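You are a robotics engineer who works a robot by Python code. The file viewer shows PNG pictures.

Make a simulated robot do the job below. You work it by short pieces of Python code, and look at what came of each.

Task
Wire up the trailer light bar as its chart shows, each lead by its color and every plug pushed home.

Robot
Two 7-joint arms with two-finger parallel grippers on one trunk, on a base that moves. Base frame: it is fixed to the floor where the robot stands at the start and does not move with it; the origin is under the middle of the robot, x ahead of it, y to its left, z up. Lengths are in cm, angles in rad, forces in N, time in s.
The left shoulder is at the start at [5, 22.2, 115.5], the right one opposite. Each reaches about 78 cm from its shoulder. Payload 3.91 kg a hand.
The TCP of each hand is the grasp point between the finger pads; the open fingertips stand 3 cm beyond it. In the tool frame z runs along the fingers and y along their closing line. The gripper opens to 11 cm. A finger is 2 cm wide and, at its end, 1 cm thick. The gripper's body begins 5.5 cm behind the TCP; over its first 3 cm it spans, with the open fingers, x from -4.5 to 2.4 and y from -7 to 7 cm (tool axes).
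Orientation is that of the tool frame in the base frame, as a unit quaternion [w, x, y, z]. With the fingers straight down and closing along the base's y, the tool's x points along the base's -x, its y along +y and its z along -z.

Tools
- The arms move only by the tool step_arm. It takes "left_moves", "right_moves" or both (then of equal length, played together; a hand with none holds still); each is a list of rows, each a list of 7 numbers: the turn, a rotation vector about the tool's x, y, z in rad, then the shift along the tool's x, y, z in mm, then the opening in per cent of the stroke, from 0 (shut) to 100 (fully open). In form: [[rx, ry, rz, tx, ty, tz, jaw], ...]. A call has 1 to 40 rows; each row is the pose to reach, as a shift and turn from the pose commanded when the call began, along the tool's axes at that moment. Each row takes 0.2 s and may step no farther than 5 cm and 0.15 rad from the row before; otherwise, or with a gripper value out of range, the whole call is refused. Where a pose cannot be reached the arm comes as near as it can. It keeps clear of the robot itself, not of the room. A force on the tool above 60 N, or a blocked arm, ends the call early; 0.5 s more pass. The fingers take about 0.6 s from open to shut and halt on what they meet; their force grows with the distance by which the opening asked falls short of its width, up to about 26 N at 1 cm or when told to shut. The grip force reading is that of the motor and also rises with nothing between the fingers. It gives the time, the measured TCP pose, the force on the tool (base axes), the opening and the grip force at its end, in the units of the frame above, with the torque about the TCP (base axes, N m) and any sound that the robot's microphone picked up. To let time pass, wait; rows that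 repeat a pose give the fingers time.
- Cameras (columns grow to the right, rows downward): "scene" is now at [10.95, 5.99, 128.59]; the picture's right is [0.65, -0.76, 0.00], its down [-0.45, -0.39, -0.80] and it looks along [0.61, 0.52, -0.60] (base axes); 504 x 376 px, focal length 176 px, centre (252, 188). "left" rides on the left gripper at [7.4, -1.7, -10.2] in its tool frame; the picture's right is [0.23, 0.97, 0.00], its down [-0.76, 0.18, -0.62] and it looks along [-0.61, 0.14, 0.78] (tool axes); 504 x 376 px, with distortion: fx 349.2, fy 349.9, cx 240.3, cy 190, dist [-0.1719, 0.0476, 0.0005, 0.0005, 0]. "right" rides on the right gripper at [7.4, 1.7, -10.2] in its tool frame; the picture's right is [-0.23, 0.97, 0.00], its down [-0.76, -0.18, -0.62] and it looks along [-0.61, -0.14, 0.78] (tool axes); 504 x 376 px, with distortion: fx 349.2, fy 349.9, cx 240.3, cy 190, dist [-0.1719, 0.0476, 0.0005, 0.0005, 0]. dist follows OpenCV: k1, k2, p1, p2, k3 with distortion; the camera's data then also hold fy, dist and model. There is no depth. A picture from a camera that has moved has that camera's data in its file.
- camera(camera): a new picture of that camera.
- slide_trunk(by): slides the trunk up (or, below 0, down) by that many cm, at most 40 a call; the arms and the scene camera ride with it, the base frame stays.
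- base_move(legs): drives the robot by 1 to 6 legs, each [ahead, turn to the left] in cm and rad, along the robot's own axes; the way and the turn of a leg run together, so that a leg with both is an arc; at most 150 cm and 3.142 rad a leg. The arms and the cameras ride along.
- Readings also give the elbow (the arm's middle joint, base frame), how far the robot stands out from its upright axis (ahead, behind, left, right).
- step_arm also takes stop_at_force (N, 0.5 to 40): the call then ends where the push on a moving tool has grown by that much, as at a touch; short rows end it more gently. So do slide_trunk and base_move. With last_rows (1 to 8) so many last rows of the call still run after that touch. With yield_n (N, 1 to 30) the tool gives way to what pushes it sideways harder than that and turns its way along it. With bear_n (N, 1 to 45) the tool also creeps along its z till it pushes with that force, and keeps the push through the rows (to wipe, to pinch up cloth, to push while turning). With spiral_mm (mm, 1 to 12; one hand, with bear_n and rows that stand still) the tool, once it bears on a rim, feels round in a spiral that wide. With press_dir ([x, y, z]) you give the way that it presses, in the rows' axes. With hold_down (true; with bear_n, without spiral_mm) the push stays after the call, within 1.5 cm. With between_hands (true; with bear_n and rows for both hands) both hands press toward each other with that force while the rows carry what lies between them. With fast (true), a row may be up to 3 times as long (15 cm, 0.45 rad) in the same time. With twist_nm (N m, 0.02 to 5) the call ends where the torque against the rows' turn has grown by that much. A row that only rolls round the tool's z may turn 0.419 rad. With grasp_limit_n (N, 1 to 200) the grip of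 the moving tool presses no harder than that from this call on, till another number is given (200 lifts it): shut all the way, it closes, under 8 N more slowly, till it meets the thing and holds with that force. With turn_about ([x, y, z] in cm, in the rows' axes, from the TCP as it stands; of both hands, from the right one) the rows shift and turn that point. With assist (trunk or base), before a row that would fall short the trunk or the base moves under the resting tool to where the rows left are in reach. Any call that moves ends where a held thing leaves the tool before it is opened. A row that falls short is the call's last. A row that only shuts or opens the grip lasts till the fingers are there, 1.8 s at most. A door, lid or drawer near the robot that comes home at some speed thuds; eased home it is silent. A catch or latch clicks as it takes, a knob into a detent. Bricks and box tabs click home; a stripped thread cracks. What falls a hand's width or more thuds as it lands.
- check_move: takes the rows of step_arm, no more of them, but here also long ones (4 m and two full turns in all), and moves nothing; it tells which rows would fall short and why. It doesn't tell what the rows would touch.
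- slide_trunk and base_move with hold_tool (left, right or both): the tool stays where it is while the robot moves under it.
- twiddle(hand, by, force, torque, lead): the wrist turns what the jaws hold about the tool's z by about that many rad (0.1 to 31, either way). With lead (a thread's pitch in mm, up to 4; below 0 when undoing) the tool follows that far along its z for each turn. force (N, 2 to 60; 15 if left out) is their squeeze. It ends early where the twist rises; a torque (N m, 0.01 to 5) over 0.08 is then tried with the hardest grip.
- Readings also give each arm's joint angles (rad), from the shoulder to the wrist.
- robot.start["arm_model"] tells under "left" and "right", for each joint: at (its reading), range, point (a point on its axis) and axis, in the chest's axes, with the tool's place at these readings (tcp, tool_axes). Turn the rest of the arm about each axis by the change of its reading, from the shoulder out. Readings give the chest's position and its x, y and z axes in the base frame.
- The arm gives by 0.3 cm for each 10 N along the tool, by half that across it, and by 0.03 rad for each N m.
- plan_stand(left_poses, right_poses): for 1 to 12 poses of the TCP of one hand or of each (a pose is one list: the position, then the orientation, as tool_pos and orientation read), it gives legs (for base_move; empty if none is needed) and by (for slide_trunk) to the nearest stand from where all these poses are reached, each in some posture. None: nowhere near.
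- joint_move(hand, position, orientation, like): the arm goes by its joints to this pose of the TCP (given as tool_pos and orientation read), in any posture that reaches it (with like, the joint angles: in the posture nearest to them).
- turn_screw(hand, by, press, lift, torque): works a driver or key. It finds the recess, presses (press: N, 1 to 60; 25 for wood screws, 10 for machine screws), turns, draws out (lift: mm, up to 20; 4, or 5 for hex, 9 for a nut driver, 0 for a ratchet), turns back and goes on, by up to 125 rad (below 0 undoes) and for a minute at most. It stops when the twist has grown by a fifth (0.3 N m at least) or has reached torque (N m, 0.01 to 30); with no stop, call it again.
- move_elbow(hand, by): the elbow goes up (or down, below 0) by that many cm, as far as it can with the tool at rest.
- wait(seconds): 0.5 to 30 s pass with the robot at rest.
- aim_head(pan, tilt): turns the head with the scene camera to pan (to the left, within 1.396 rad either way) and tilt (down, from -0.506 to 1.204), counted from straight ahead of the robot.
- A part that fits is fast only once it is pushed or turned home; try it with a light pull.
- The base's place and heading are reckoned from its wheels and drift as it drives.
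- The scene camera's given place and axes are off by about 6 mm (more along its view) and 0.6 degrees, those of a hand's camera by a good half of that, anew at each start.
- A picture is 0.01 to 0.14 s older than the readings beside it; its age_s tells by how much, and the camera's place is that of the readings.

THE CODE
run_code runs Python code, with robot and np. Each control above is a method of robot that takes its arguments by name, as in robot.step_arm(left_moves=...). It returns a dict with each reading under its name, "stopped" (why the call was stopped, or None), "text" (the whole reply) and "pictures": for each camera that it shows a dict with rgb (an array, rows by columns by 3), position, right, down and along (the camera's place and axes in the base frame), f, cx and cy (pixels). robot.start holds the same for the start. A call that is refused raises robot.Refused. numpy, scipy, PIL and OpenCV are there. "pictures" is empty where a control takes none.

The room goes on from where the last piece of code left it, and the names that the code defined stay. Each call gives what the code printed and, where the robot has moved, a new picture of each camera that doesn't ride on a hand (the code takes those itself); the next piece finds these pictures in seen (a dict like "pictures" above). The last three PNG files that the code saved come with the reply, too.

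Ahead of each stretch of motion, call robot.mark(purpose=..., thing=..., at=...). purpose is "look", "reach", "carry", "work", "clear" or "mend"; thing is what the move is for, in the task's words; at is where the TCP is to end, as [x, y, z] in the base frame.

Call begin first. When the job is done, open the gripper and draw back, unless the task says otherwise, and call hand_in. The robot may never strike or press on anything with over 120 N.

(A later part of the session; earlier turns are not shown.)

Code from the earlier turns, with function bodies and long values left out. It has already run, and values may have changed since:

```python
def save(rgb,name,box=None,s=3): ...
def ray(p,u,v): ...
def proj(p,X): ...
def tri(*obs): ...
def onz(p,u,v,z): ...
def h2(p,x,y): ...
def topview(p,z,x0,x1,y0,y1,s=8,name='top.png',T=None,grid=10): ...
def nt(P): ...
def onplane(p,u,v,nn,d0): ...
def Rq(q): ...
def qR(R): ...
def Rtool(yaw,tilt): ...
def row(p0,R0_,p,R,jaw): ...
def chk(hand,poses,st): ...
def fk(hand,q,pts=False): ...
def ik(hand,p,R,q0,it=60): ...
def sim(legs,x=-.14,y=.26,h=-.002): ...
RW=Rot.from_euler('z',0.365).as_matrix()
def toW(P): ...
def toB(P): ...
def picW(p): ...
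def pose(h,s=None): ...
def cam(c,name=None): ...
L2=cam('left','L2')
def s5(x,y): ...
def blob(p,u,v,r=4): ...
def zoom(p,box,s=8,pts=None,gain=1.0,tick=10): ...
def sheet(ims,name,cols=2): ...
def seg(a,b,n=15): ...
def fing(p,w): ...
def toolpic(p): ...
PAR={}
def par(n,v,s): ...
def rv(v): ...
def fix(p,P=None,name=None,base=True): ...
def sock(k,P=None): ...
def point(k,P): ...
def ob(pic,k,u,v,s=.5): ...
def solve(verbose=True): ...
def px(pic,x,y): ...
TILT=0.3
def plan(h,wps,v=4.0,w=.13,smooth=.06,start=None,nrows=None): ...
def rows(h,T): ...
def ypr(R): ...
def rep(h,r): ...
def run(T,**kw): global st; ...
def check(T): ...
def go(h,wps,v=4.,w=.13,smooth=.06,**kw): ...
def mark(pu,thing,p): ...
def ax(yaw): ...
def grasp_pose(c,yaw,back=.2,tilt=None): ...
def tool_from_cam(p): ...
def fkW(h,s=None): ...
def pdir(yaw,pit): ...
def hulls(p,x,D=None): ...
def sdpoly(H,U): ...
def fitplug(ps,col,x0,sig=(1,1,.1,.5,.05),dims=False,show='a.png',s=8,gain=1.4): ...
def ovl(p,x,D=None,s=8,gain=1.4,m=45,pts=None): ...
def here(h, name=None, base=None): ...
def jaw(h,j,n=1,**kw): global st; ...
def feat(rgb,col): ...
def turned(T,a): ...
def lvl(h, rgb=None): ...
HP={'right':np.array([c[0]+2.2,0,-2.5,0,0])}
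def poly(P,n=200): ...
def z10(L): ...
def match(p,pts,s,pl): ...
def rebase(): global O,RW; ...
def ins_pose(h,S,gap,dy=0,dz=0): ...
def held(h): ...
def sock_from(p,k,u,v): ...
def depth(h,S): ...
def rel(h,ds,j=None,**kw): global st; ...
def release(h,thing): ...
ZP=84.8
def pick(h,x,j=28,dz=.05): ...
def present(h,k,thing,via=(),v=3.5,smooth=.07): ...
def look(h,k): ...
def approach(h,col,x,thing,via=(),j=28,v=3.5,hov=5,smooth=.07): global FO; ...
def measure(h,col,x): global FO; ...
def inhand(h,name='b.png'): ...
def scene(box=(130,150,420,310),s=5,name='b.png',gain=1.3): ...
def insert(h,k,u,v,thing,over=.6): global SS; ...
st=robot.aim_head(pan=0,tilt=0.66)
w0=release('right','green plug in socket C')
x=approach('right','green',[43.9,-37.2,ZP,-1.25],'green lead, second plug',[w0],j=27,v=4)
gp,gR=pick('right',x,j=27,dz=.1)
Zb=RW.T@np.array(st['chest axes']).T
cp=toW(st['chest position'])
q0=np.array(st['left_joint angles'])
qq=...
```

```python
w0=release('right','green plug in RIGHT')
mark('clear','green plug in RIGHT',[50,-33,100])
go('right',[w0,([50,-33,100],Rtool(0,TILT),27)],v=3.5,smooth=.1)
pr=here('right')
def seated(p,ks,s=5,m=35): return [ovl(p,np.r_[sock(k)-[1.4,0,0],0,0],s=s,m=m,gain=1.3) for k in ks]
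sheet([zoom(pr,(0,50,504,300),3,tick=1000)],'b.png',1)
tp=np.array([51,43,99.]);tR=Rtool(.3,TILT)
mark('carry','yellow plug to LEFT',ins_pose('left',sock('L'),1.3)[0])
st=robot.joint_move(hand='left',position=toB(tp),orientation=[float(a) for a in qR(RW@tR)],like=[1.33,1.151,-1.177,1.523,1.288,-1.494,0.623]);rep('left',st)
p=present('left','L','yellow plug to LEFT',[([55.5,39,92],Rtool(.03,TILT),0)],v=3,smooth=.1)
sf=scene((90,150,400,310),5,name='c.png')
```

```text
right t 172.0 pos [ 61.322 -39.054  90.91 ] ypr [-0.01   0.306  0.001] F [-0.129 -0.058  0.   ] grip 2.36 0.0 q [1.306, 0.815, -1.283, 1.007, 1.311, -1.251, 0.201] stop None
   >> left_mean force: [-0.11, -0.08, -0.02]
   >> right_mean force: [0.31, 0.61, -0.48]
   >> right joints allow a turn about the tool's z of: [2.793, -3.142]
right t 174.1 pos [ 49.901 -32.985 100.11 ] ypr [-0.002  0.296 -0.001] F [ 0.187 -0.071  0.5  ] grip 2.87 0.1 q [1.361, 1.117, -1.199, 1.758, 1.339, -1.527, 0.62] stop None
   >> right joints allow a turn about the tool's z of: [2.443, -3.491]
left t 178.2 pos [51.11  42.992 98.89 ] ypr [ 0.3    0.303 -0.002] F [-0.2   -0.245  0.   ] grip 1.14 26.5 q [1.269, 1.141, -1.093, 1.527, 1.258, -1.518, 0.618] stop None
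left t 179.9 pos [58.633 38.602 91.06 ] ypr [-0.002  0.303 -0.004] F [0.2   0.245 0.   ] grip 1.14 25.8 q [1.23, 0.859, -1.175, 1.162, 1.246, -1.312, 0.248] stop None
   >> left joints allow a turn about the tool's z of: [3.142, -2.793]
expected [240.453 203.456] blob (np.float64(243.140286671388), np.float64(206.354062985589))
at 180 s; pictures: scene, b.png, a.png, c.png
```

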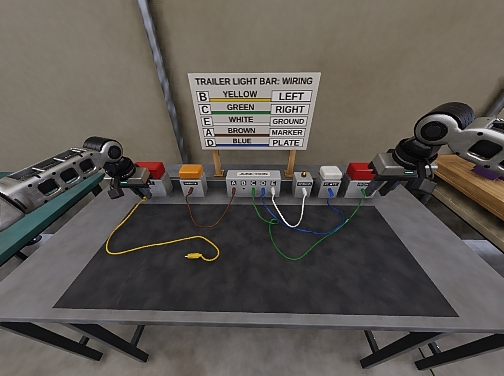

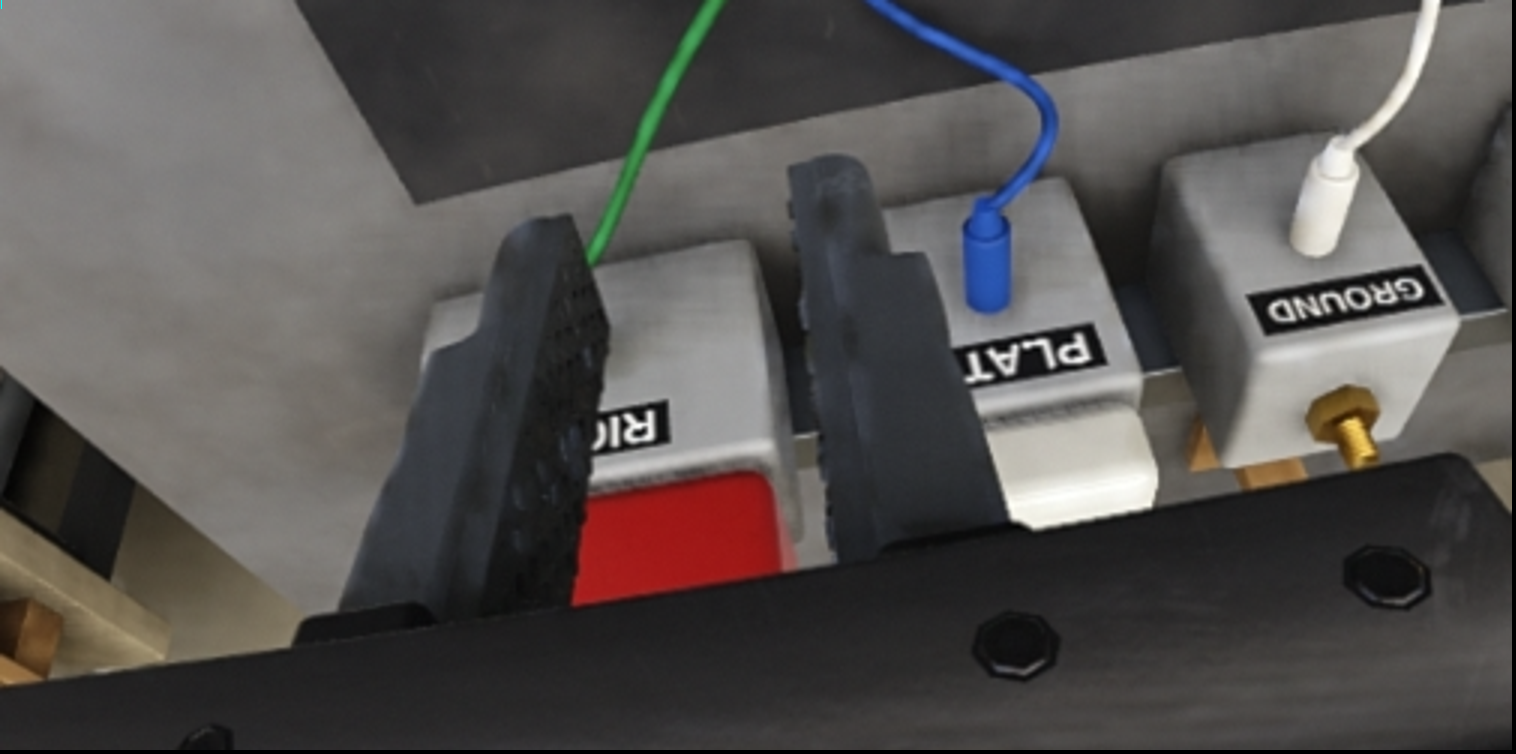

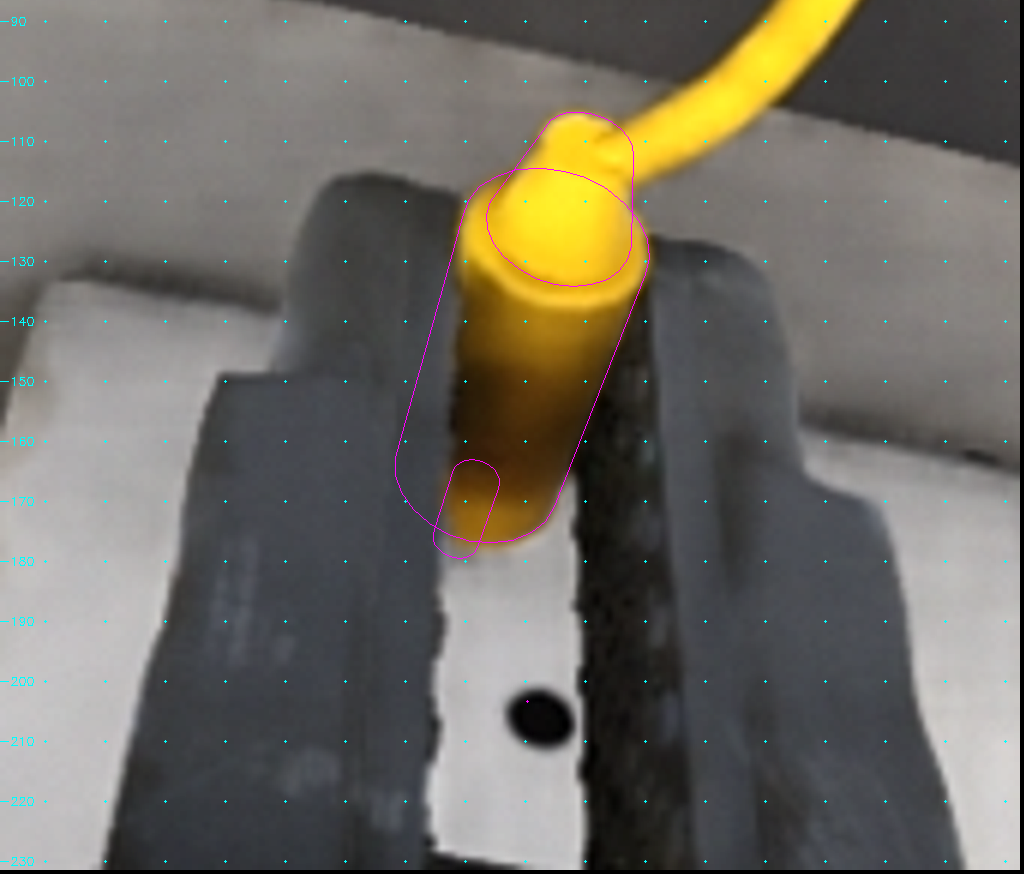

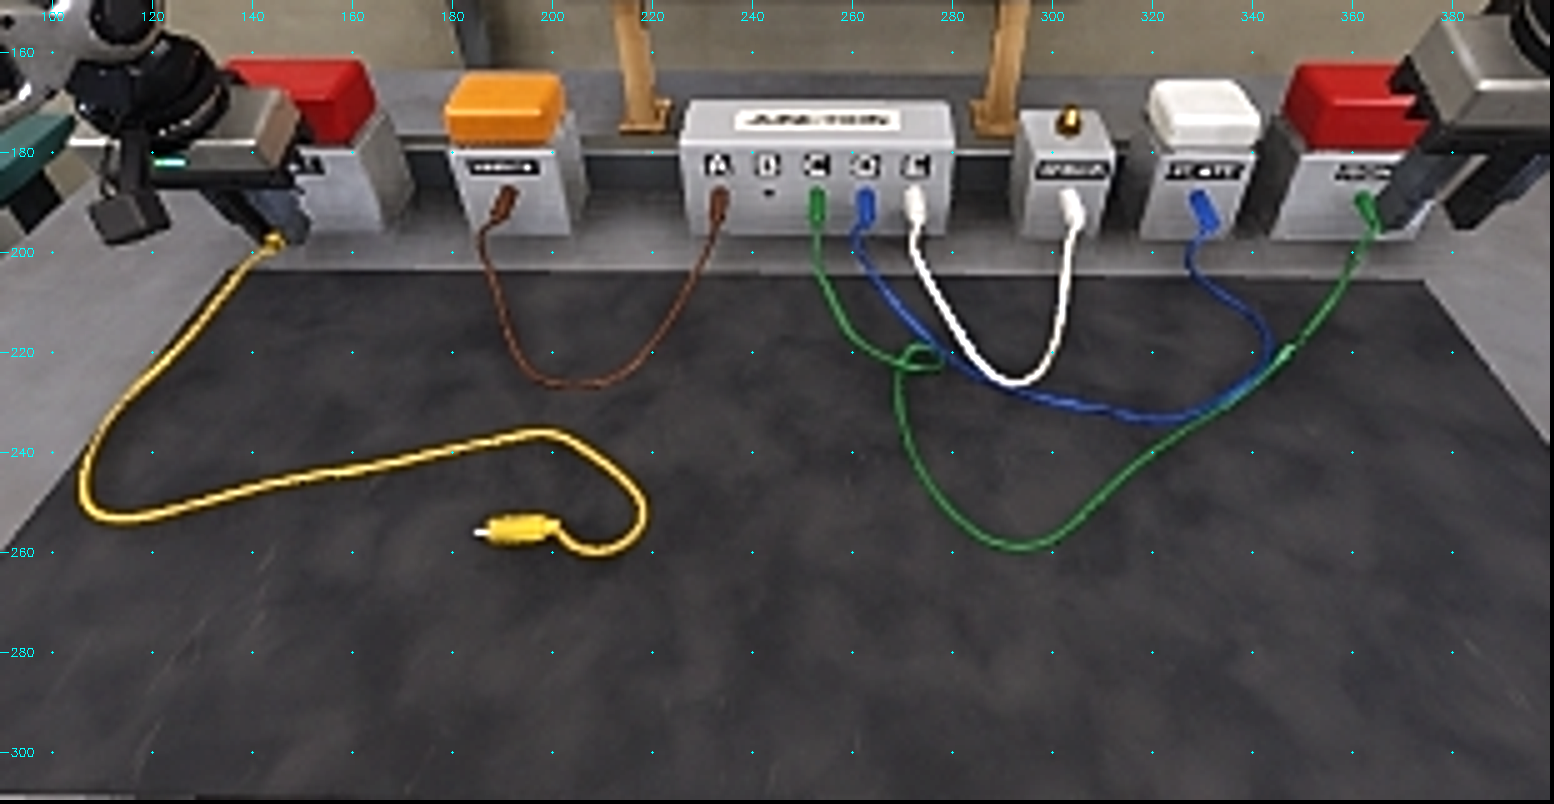

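```python
HP['left'][2]+=.03
insert('left','L',242.6,206.3,'yellow plug into LEFT')
sf=fix(cam('scene'));FO=250
xy=fitplug(sf,'yellow',np.r_[onz(sf,193,255,ZP),1.62,0],(1,1,.01,.5,.003),show=None);print(xy)
gp,gR=grasp_pose(xy[:3],xy[3])
for h in('left','right'):
    p0,R=pose(h);ip,iR=ins_pose(h,sock('B'),-.7)
    print(h,check({h:plan(h,[(p0-5*R[:,2],R,21),(gp-7.5*gR[:,2],gR,27),(gp,gR,27)])+[(gp+[0,0,4],gR,0),(np.array([53,5,92]),Rtool(.2,TILT),0),(ip,iR,0)]}))
```

```text
socket [64.248 39.841 88.509] [0.052 0.141 0.123]
left t 181.2 pos [60.462 39.985 90.92 ] ypr [-0.011  0.292  0.005] F [-0.786 -0.665  0.1  ] grip 1.14 25.8 q [1.264, 0.782, -1.171, 0.984, 1.246, -1.309, 0.138] stop None
   >> left joints allow a turn about the tool's z of: [3.142, -2.967]
left t 183.5 pos [61.975 39.914 91.09 ] ypr [-0.009  0.278  0.004] F [-10.729  -2.352   1.2  ] grip 1.14 25.9 q [1.297, 0.696, -1.169, 0.829, 1.244, -1.312, 0.066] stop None
   >> left joints allow a turn about the tool's z of: [2.967, -2.967]
   >> heard: snap
gap [-0.04  -0.063  0.003]
left t 184.4 pos [61.93 39.91 91.04] ypr [-0.016  0.297  0.007] F [ 4.449  0.454 -0.8  ] grip 1.14 26.0 q [1.283, 0.723, -1.164, 0.881, 1.237, -1.299, 0.091] stop None
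   >> left joints allow a turn about the tool's z of: [2.967, -2.967]
gap after pull [-0.044 -0.055  0.008]
[38.774 16.693 84.8    1.615  0.   ]
left every row is in reach
right every row is in reach
at 184 s; pictures: scene
```

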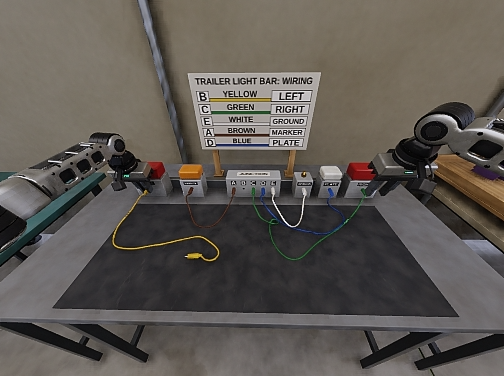

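```python
w0=release('left','yellow plug in LEFT')
x=approach('left','yellow',xy,'yellow lead, second plug',[w0],j=27,v=4)
```

```text
left t 185.4 pos [61.805 39.946 91.08 ] ypr [-0.013  0.299  0.007] F [-0.587 -0.419  0.5  ] grip 2.26 0.0 q [1.281, 0.726, -1.164, 0.885, 1.237, -1.297, 0.091] stop None
   >> left_mean force: [0.29, -0.25, -0.23]
   >> right_mean force: [0.14, -0.19, 0.12]
   >> left joints allow a turn about the tool's z of: [2.967, -2.967]
left t 189.3 pos [38.626 14.208 92.07 ] ypr [1.609 0.299 0.006] F [1.418 0.639 0.2  ] grip 2.87 0.2 q [1.477, 0.546, -1.623, 1.915, 1.414, -1.799, 2.967] stop None
   >> left joints allow a turn about the tool's z of: [5.934, 0.0]
[38.648 17.162 84.802  1.658  0.001]
at 189 s; pictures: scene, a.png
```

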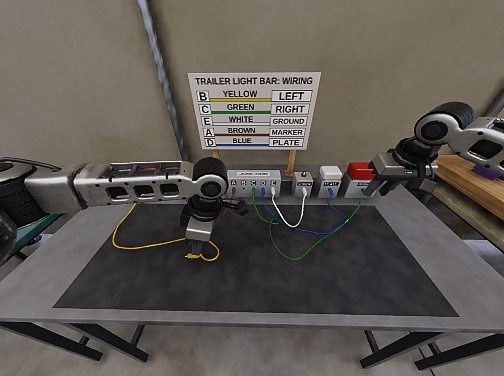

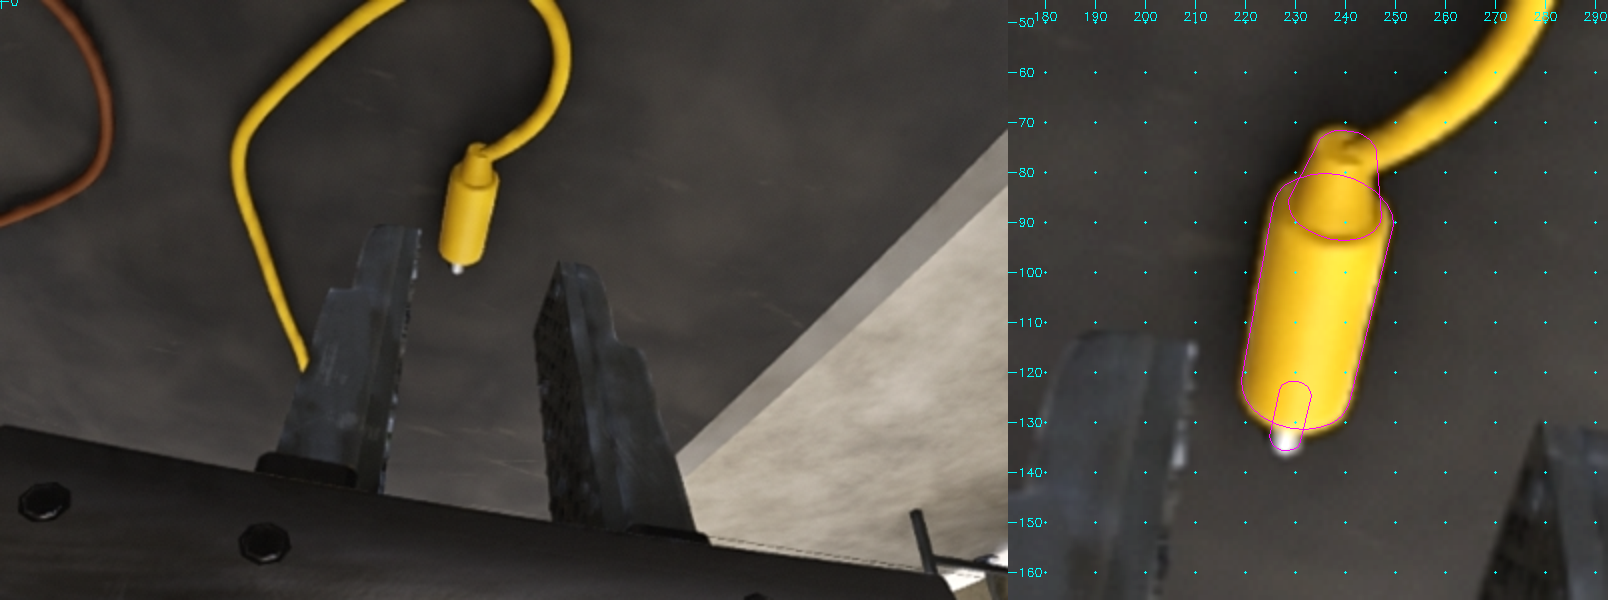

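```python
x[3]=1.61;gp,gR=grasp_pose(x[:3],x[3]);c=check({'left':plan('left',[(gp,gR,27)])});print(c);assert 'every row' in c
gp,gR=pick('left',x,j=27,dz=.1);inhand('left')
assert 1.05<st['left_grip_width']<1.35
p=present('left','B','yellow plug to socket B',[(gp+[.3,-.5,3],gR,0),([44,8,92.5],Rtool(.8,TILT),0),([53,3.5,91.3],Rtool(.12,TILT),0)],v=3.2,smooth=.06)
sf=scene((90,150,400,310),5,name='c.png')
```

```text
every row is in reach
left t 191.3 pos [38.697 16.373 87.42 ] ypr [ 1.612  0.298 -0.003] F [-0.184  0.925  0.2  ] grip 1.17 26.0 q [1.393, 0.604, -1.681, 1.909, 1.295, -1.714, 2.927] stop None
   >> left_mean force: [0.34, 0.0, -0.01]
   >> right_mean force: [0.07, -0.52, 0.14]
   >> left joints allow a turn about the tool's z of: [5.934, 0.0]
HP [ 0.97   0.    -2.645  0.     0.   ]
left t 195.1 pos [58.515  3.338 90.92 ] ypr [-0.006  0.298  0.002] F [ 0.094 -0.035  0.   ] grip 1.17 25.9 q [1.489, 0.159, -1.646, 1.105, 1.29, -1.286, 0.983] stop None
   >> left joints allow a turn about the tool's z of: [4.014, -2.094]
expected [239.602 204.381] blob (np.float64(241.5209205860295), np.float64(205.7918836088898))
at 195 s; pictures: scene, b.png, a.png, c.png
```

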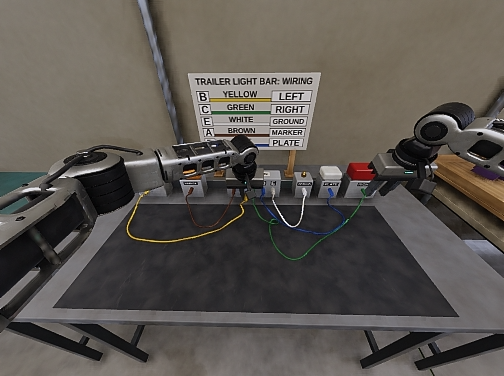

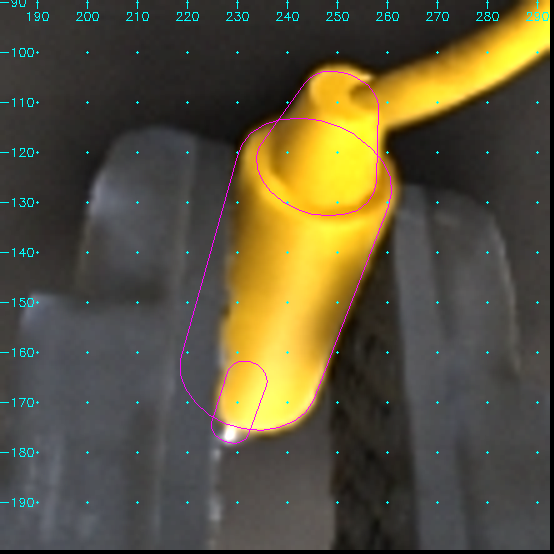

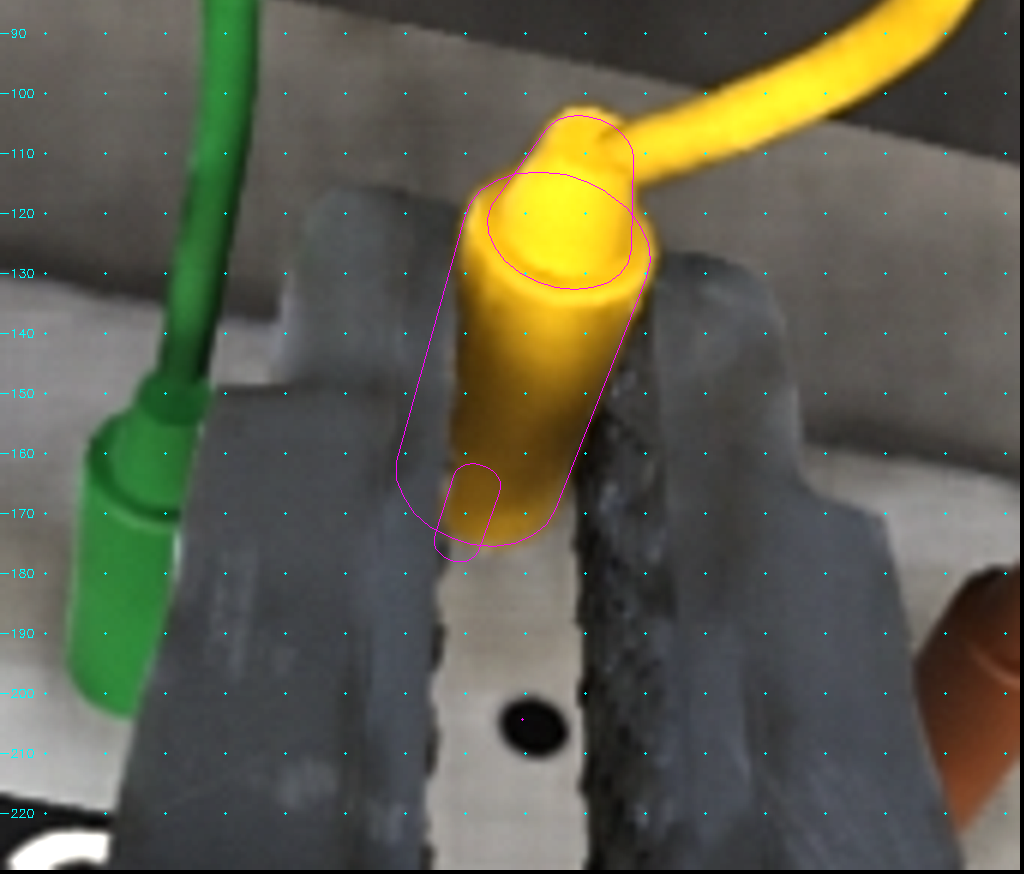

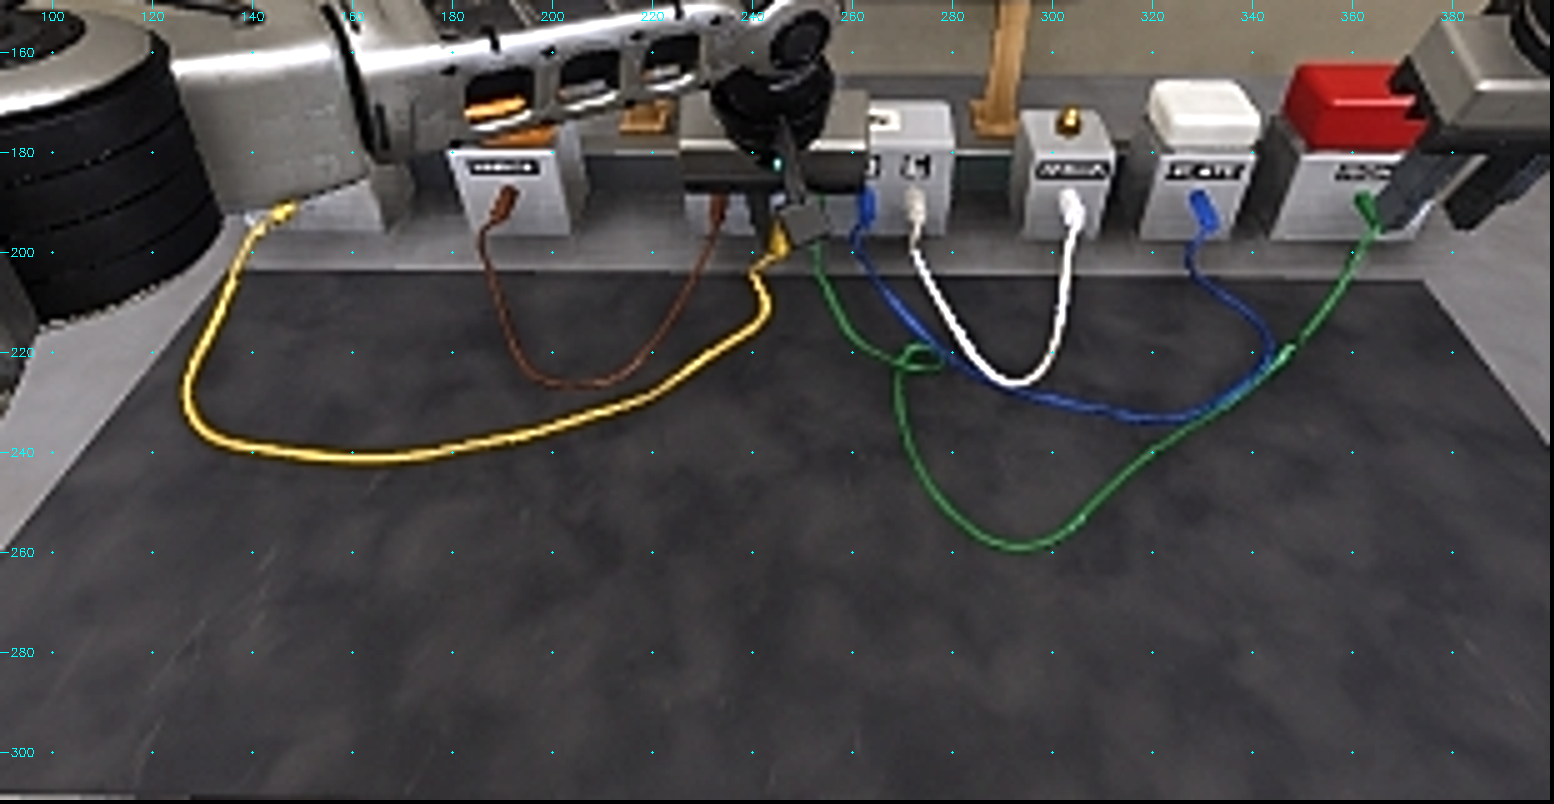

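```python
HP['left']=np.array([.92,.02,-2.6,0,0])
insert('left','B',241.4,205.8,'yellow plug into socket B')
```

```text
socket [63.941  4.472 88.444] [0.018 0.108 0.058]
left t 196.4 pos [60.304  4.447 91.07 ] ypr [-0.006  0.296  0.002] F [0.106 0.281 0.   ] grip 1.17 26.2 q [1.484, 0.141, -1.63, 1.005, 1.304, -1.274, 0.899] stop None
   >> left joints allow a turn about the tool's z of: [3.84, -2.094]
left t 198.7 pos [61.704  4.472 91.07 ] ypr [-0.003  0.284  0.004] F [-9.78   1.565 -0.4  ] grip 1.17 25.7 q [1.477, 0.082, -1.611, 0.862, 1.323, -1.274, 0.808] stop None
   >> left joints allow a turn about the tool's z of: [3.84, -2.269]
   >> heard: snap
gap [-0.041 -0.024  0.01 ]
left t 199.4 pos [61.672  4.474 91.03 ] ypr [-0.004  0.3    0.001] F [ 4.239  0.747 -1.8  ] grip 1.17 26.0 q [1.494, 0.099, -1.649, 0.902, 1.34, -1.251, 0.84] stop None
   >> left joints allow a turn about the tool's z of: [3.84, -2.269]
gap after pull [-0.051 -0.014  0.014]
at 199 s; pictures: scene
```

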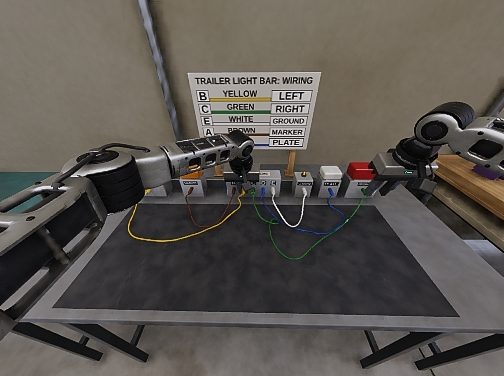

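```python
def view(h,tp,tR):
    t_=fix(toolpic(dict(L2,cam=h)));q=dict(t_);q['position']=np.array(tp)+tR@t_['position']
    for k in('right','down','along'):q[k]=tR@t_[k]
    return q
PL,PR=[42,21,114],[46,-21,110]
print(proj(view('left',PL,Rtool(0,TILT)),[sock(k) for k in 'LMABC']),proj(view('right',PR,Rtool(0,TILT)),[sock(k) for k in 'CDEGPR']))
w0=release('left','yellow plug in socket B')
mark('clear','trailer light bar',PL)
TL_=plan('left',[w0,(w0[0]-2*w0[1][:,2],w0[1],22),(PL,Rtool(0,TILT),100)],v=3.5,smooth=.04)
TR_=plan('right',[(PR,Rtool(0,TILT),100)],nrows=len(TL_))
T={'left':TL_,'right':TR_};c=check(T);print(c);assert 'every row' in c
run(T)
pl=here('left');pr=here('right')
sheet([zoom(pl,(0,0,504,220),3,tick=1000)[::-1,::-1],zoom(pr,(0,0,504,220),3,tick=1000)[::-1,::-1]],'a.png',1)
sheet(seated(pl,'LMABC',7,22)+seated(pr,'DEGPR',7,22),'b.png',5)
sf=scene((100,60,400,280),5,name='c.png')
```

```text
[[347.769 148.517]
 [237.075 123.262]
 [117.829  98.775]
 [ 90.712  93.601]
 [ 63.96   88.633]] [[447.139  78.41 ]
 [416.794  83.442]
 [385.775  88.762]
 [286.258 107.22 ]
 [204.534 124.005]
 [110.364 145.184]]
left t 200.4 pos [61.617  4.441 91.03 ] ypr [-0.005  0.302  0.003] F [ 1.393  0.007 -0.3  ] grip 2.27 0.1 q [1.494, 0.101, -1.649, 0.909, 1.335, -1.25, 0.845] stop None
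   >> left_mean force: [0.18, 0.06, -0.15]
   >> right_mean force: [-0.14, 0.1, -0.18]
   >> left joints allow a turn about the tool's z of: [3.84, -2.269]
every row is in reach
left t 203.5 pos [ 41.852  21.23  114.01 ] ypr [-0.004  0.297 -0.003] F [ 0.142  0.374 -0.7  ] grip 10.82 0.1 q [1.923, 0.916, -1.388, 1.962, 1.695, -1.761, 1.047] stop None
   >> left joints allow a turn about the tool's z of: [4.014, -1.92]
   >> right joints allow a turn about the tool's z of: [1.92, -4.014]
right t 203.5 pos [ 45.925 -21.235 110.18 ] ypr [0.003 0.301 0.006] F [0.574 0.103 0.3  ] grip 10.85 0.1 q [1.599, 0.864, -1.141, 1.897, 1.471, -1.833, 0.993] stop None
   >> left joints allow a turn about the tool's z of: [4.014, -1.92]
   >> right joints allow a turn about the tool's z of: [1.92, -4.014]
at 203 s; pictures: scene, a.png, b.png, c.png
```

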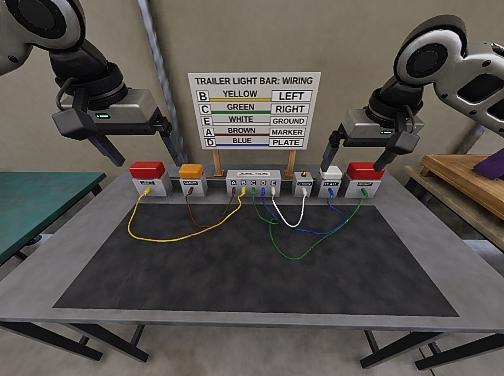

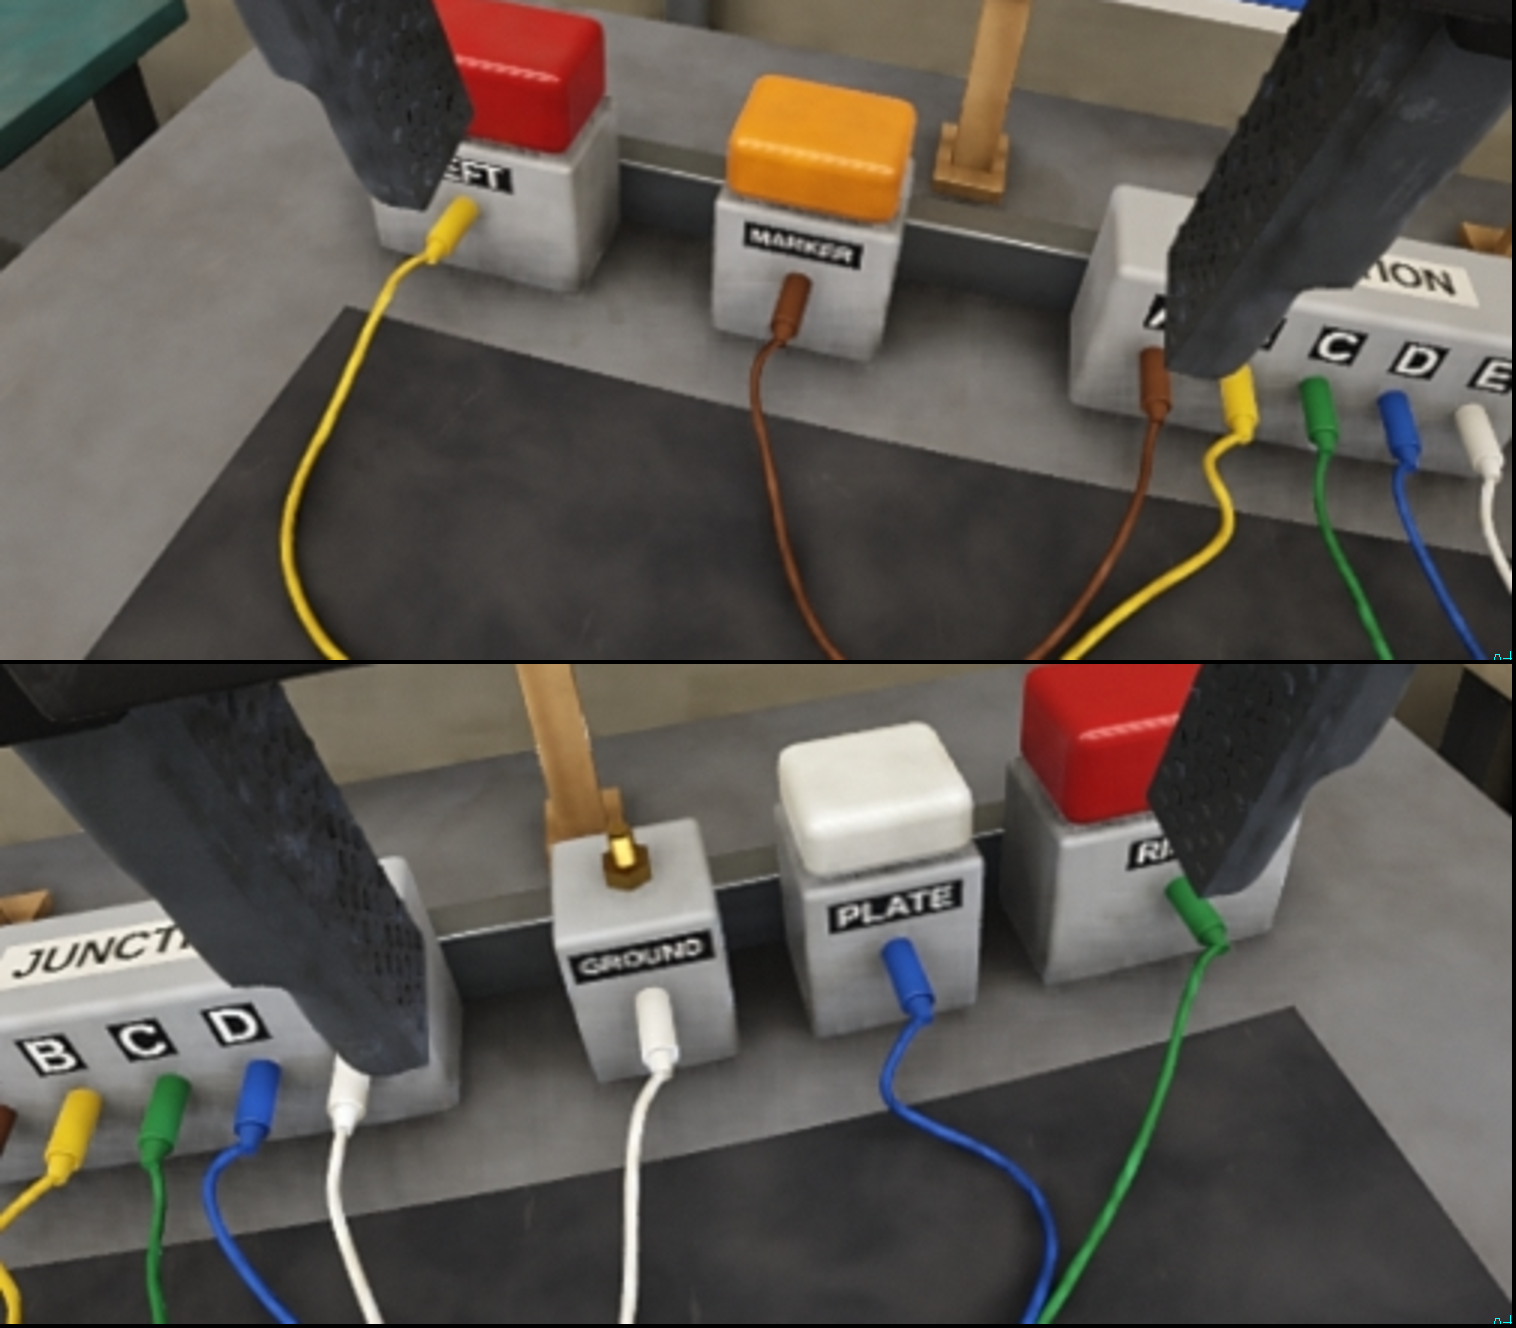

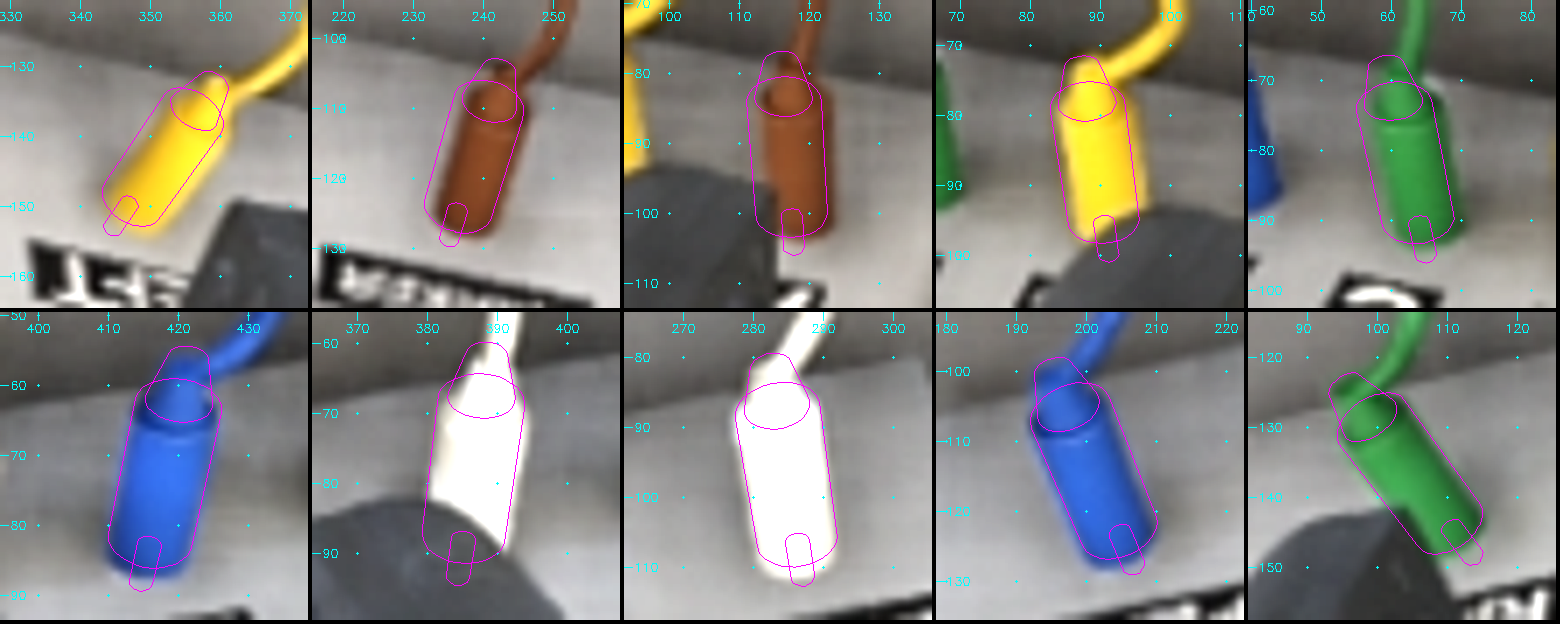

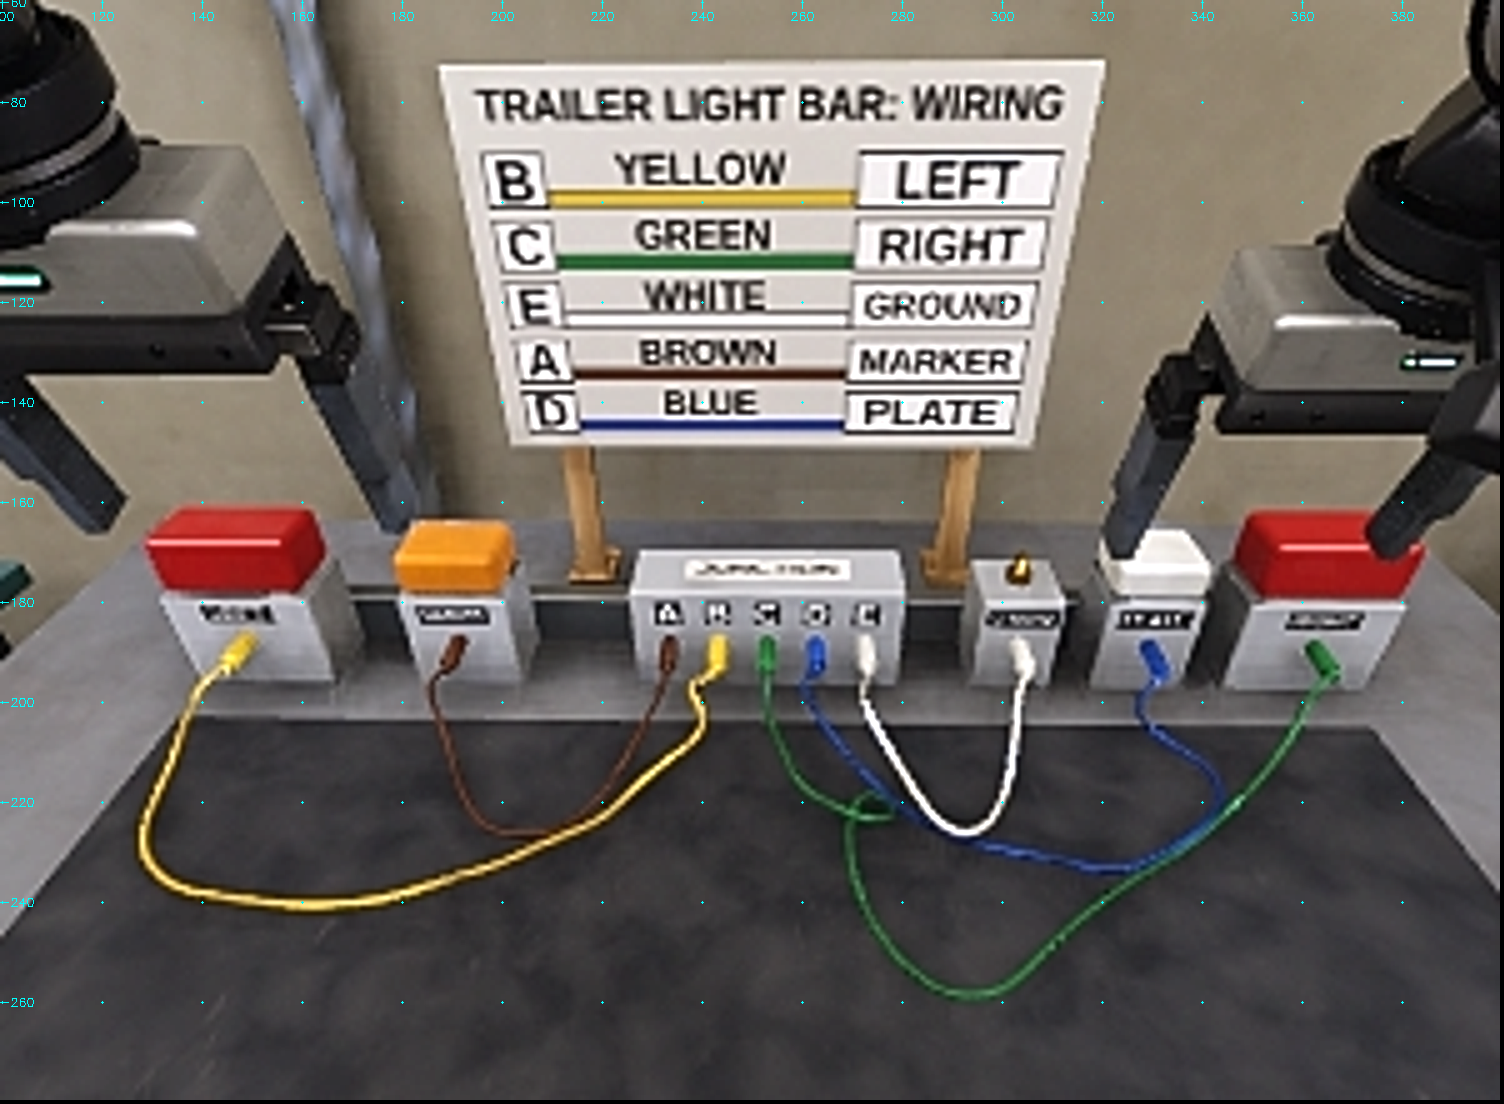

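Request:
hand_in()

```text
Handed in.
```

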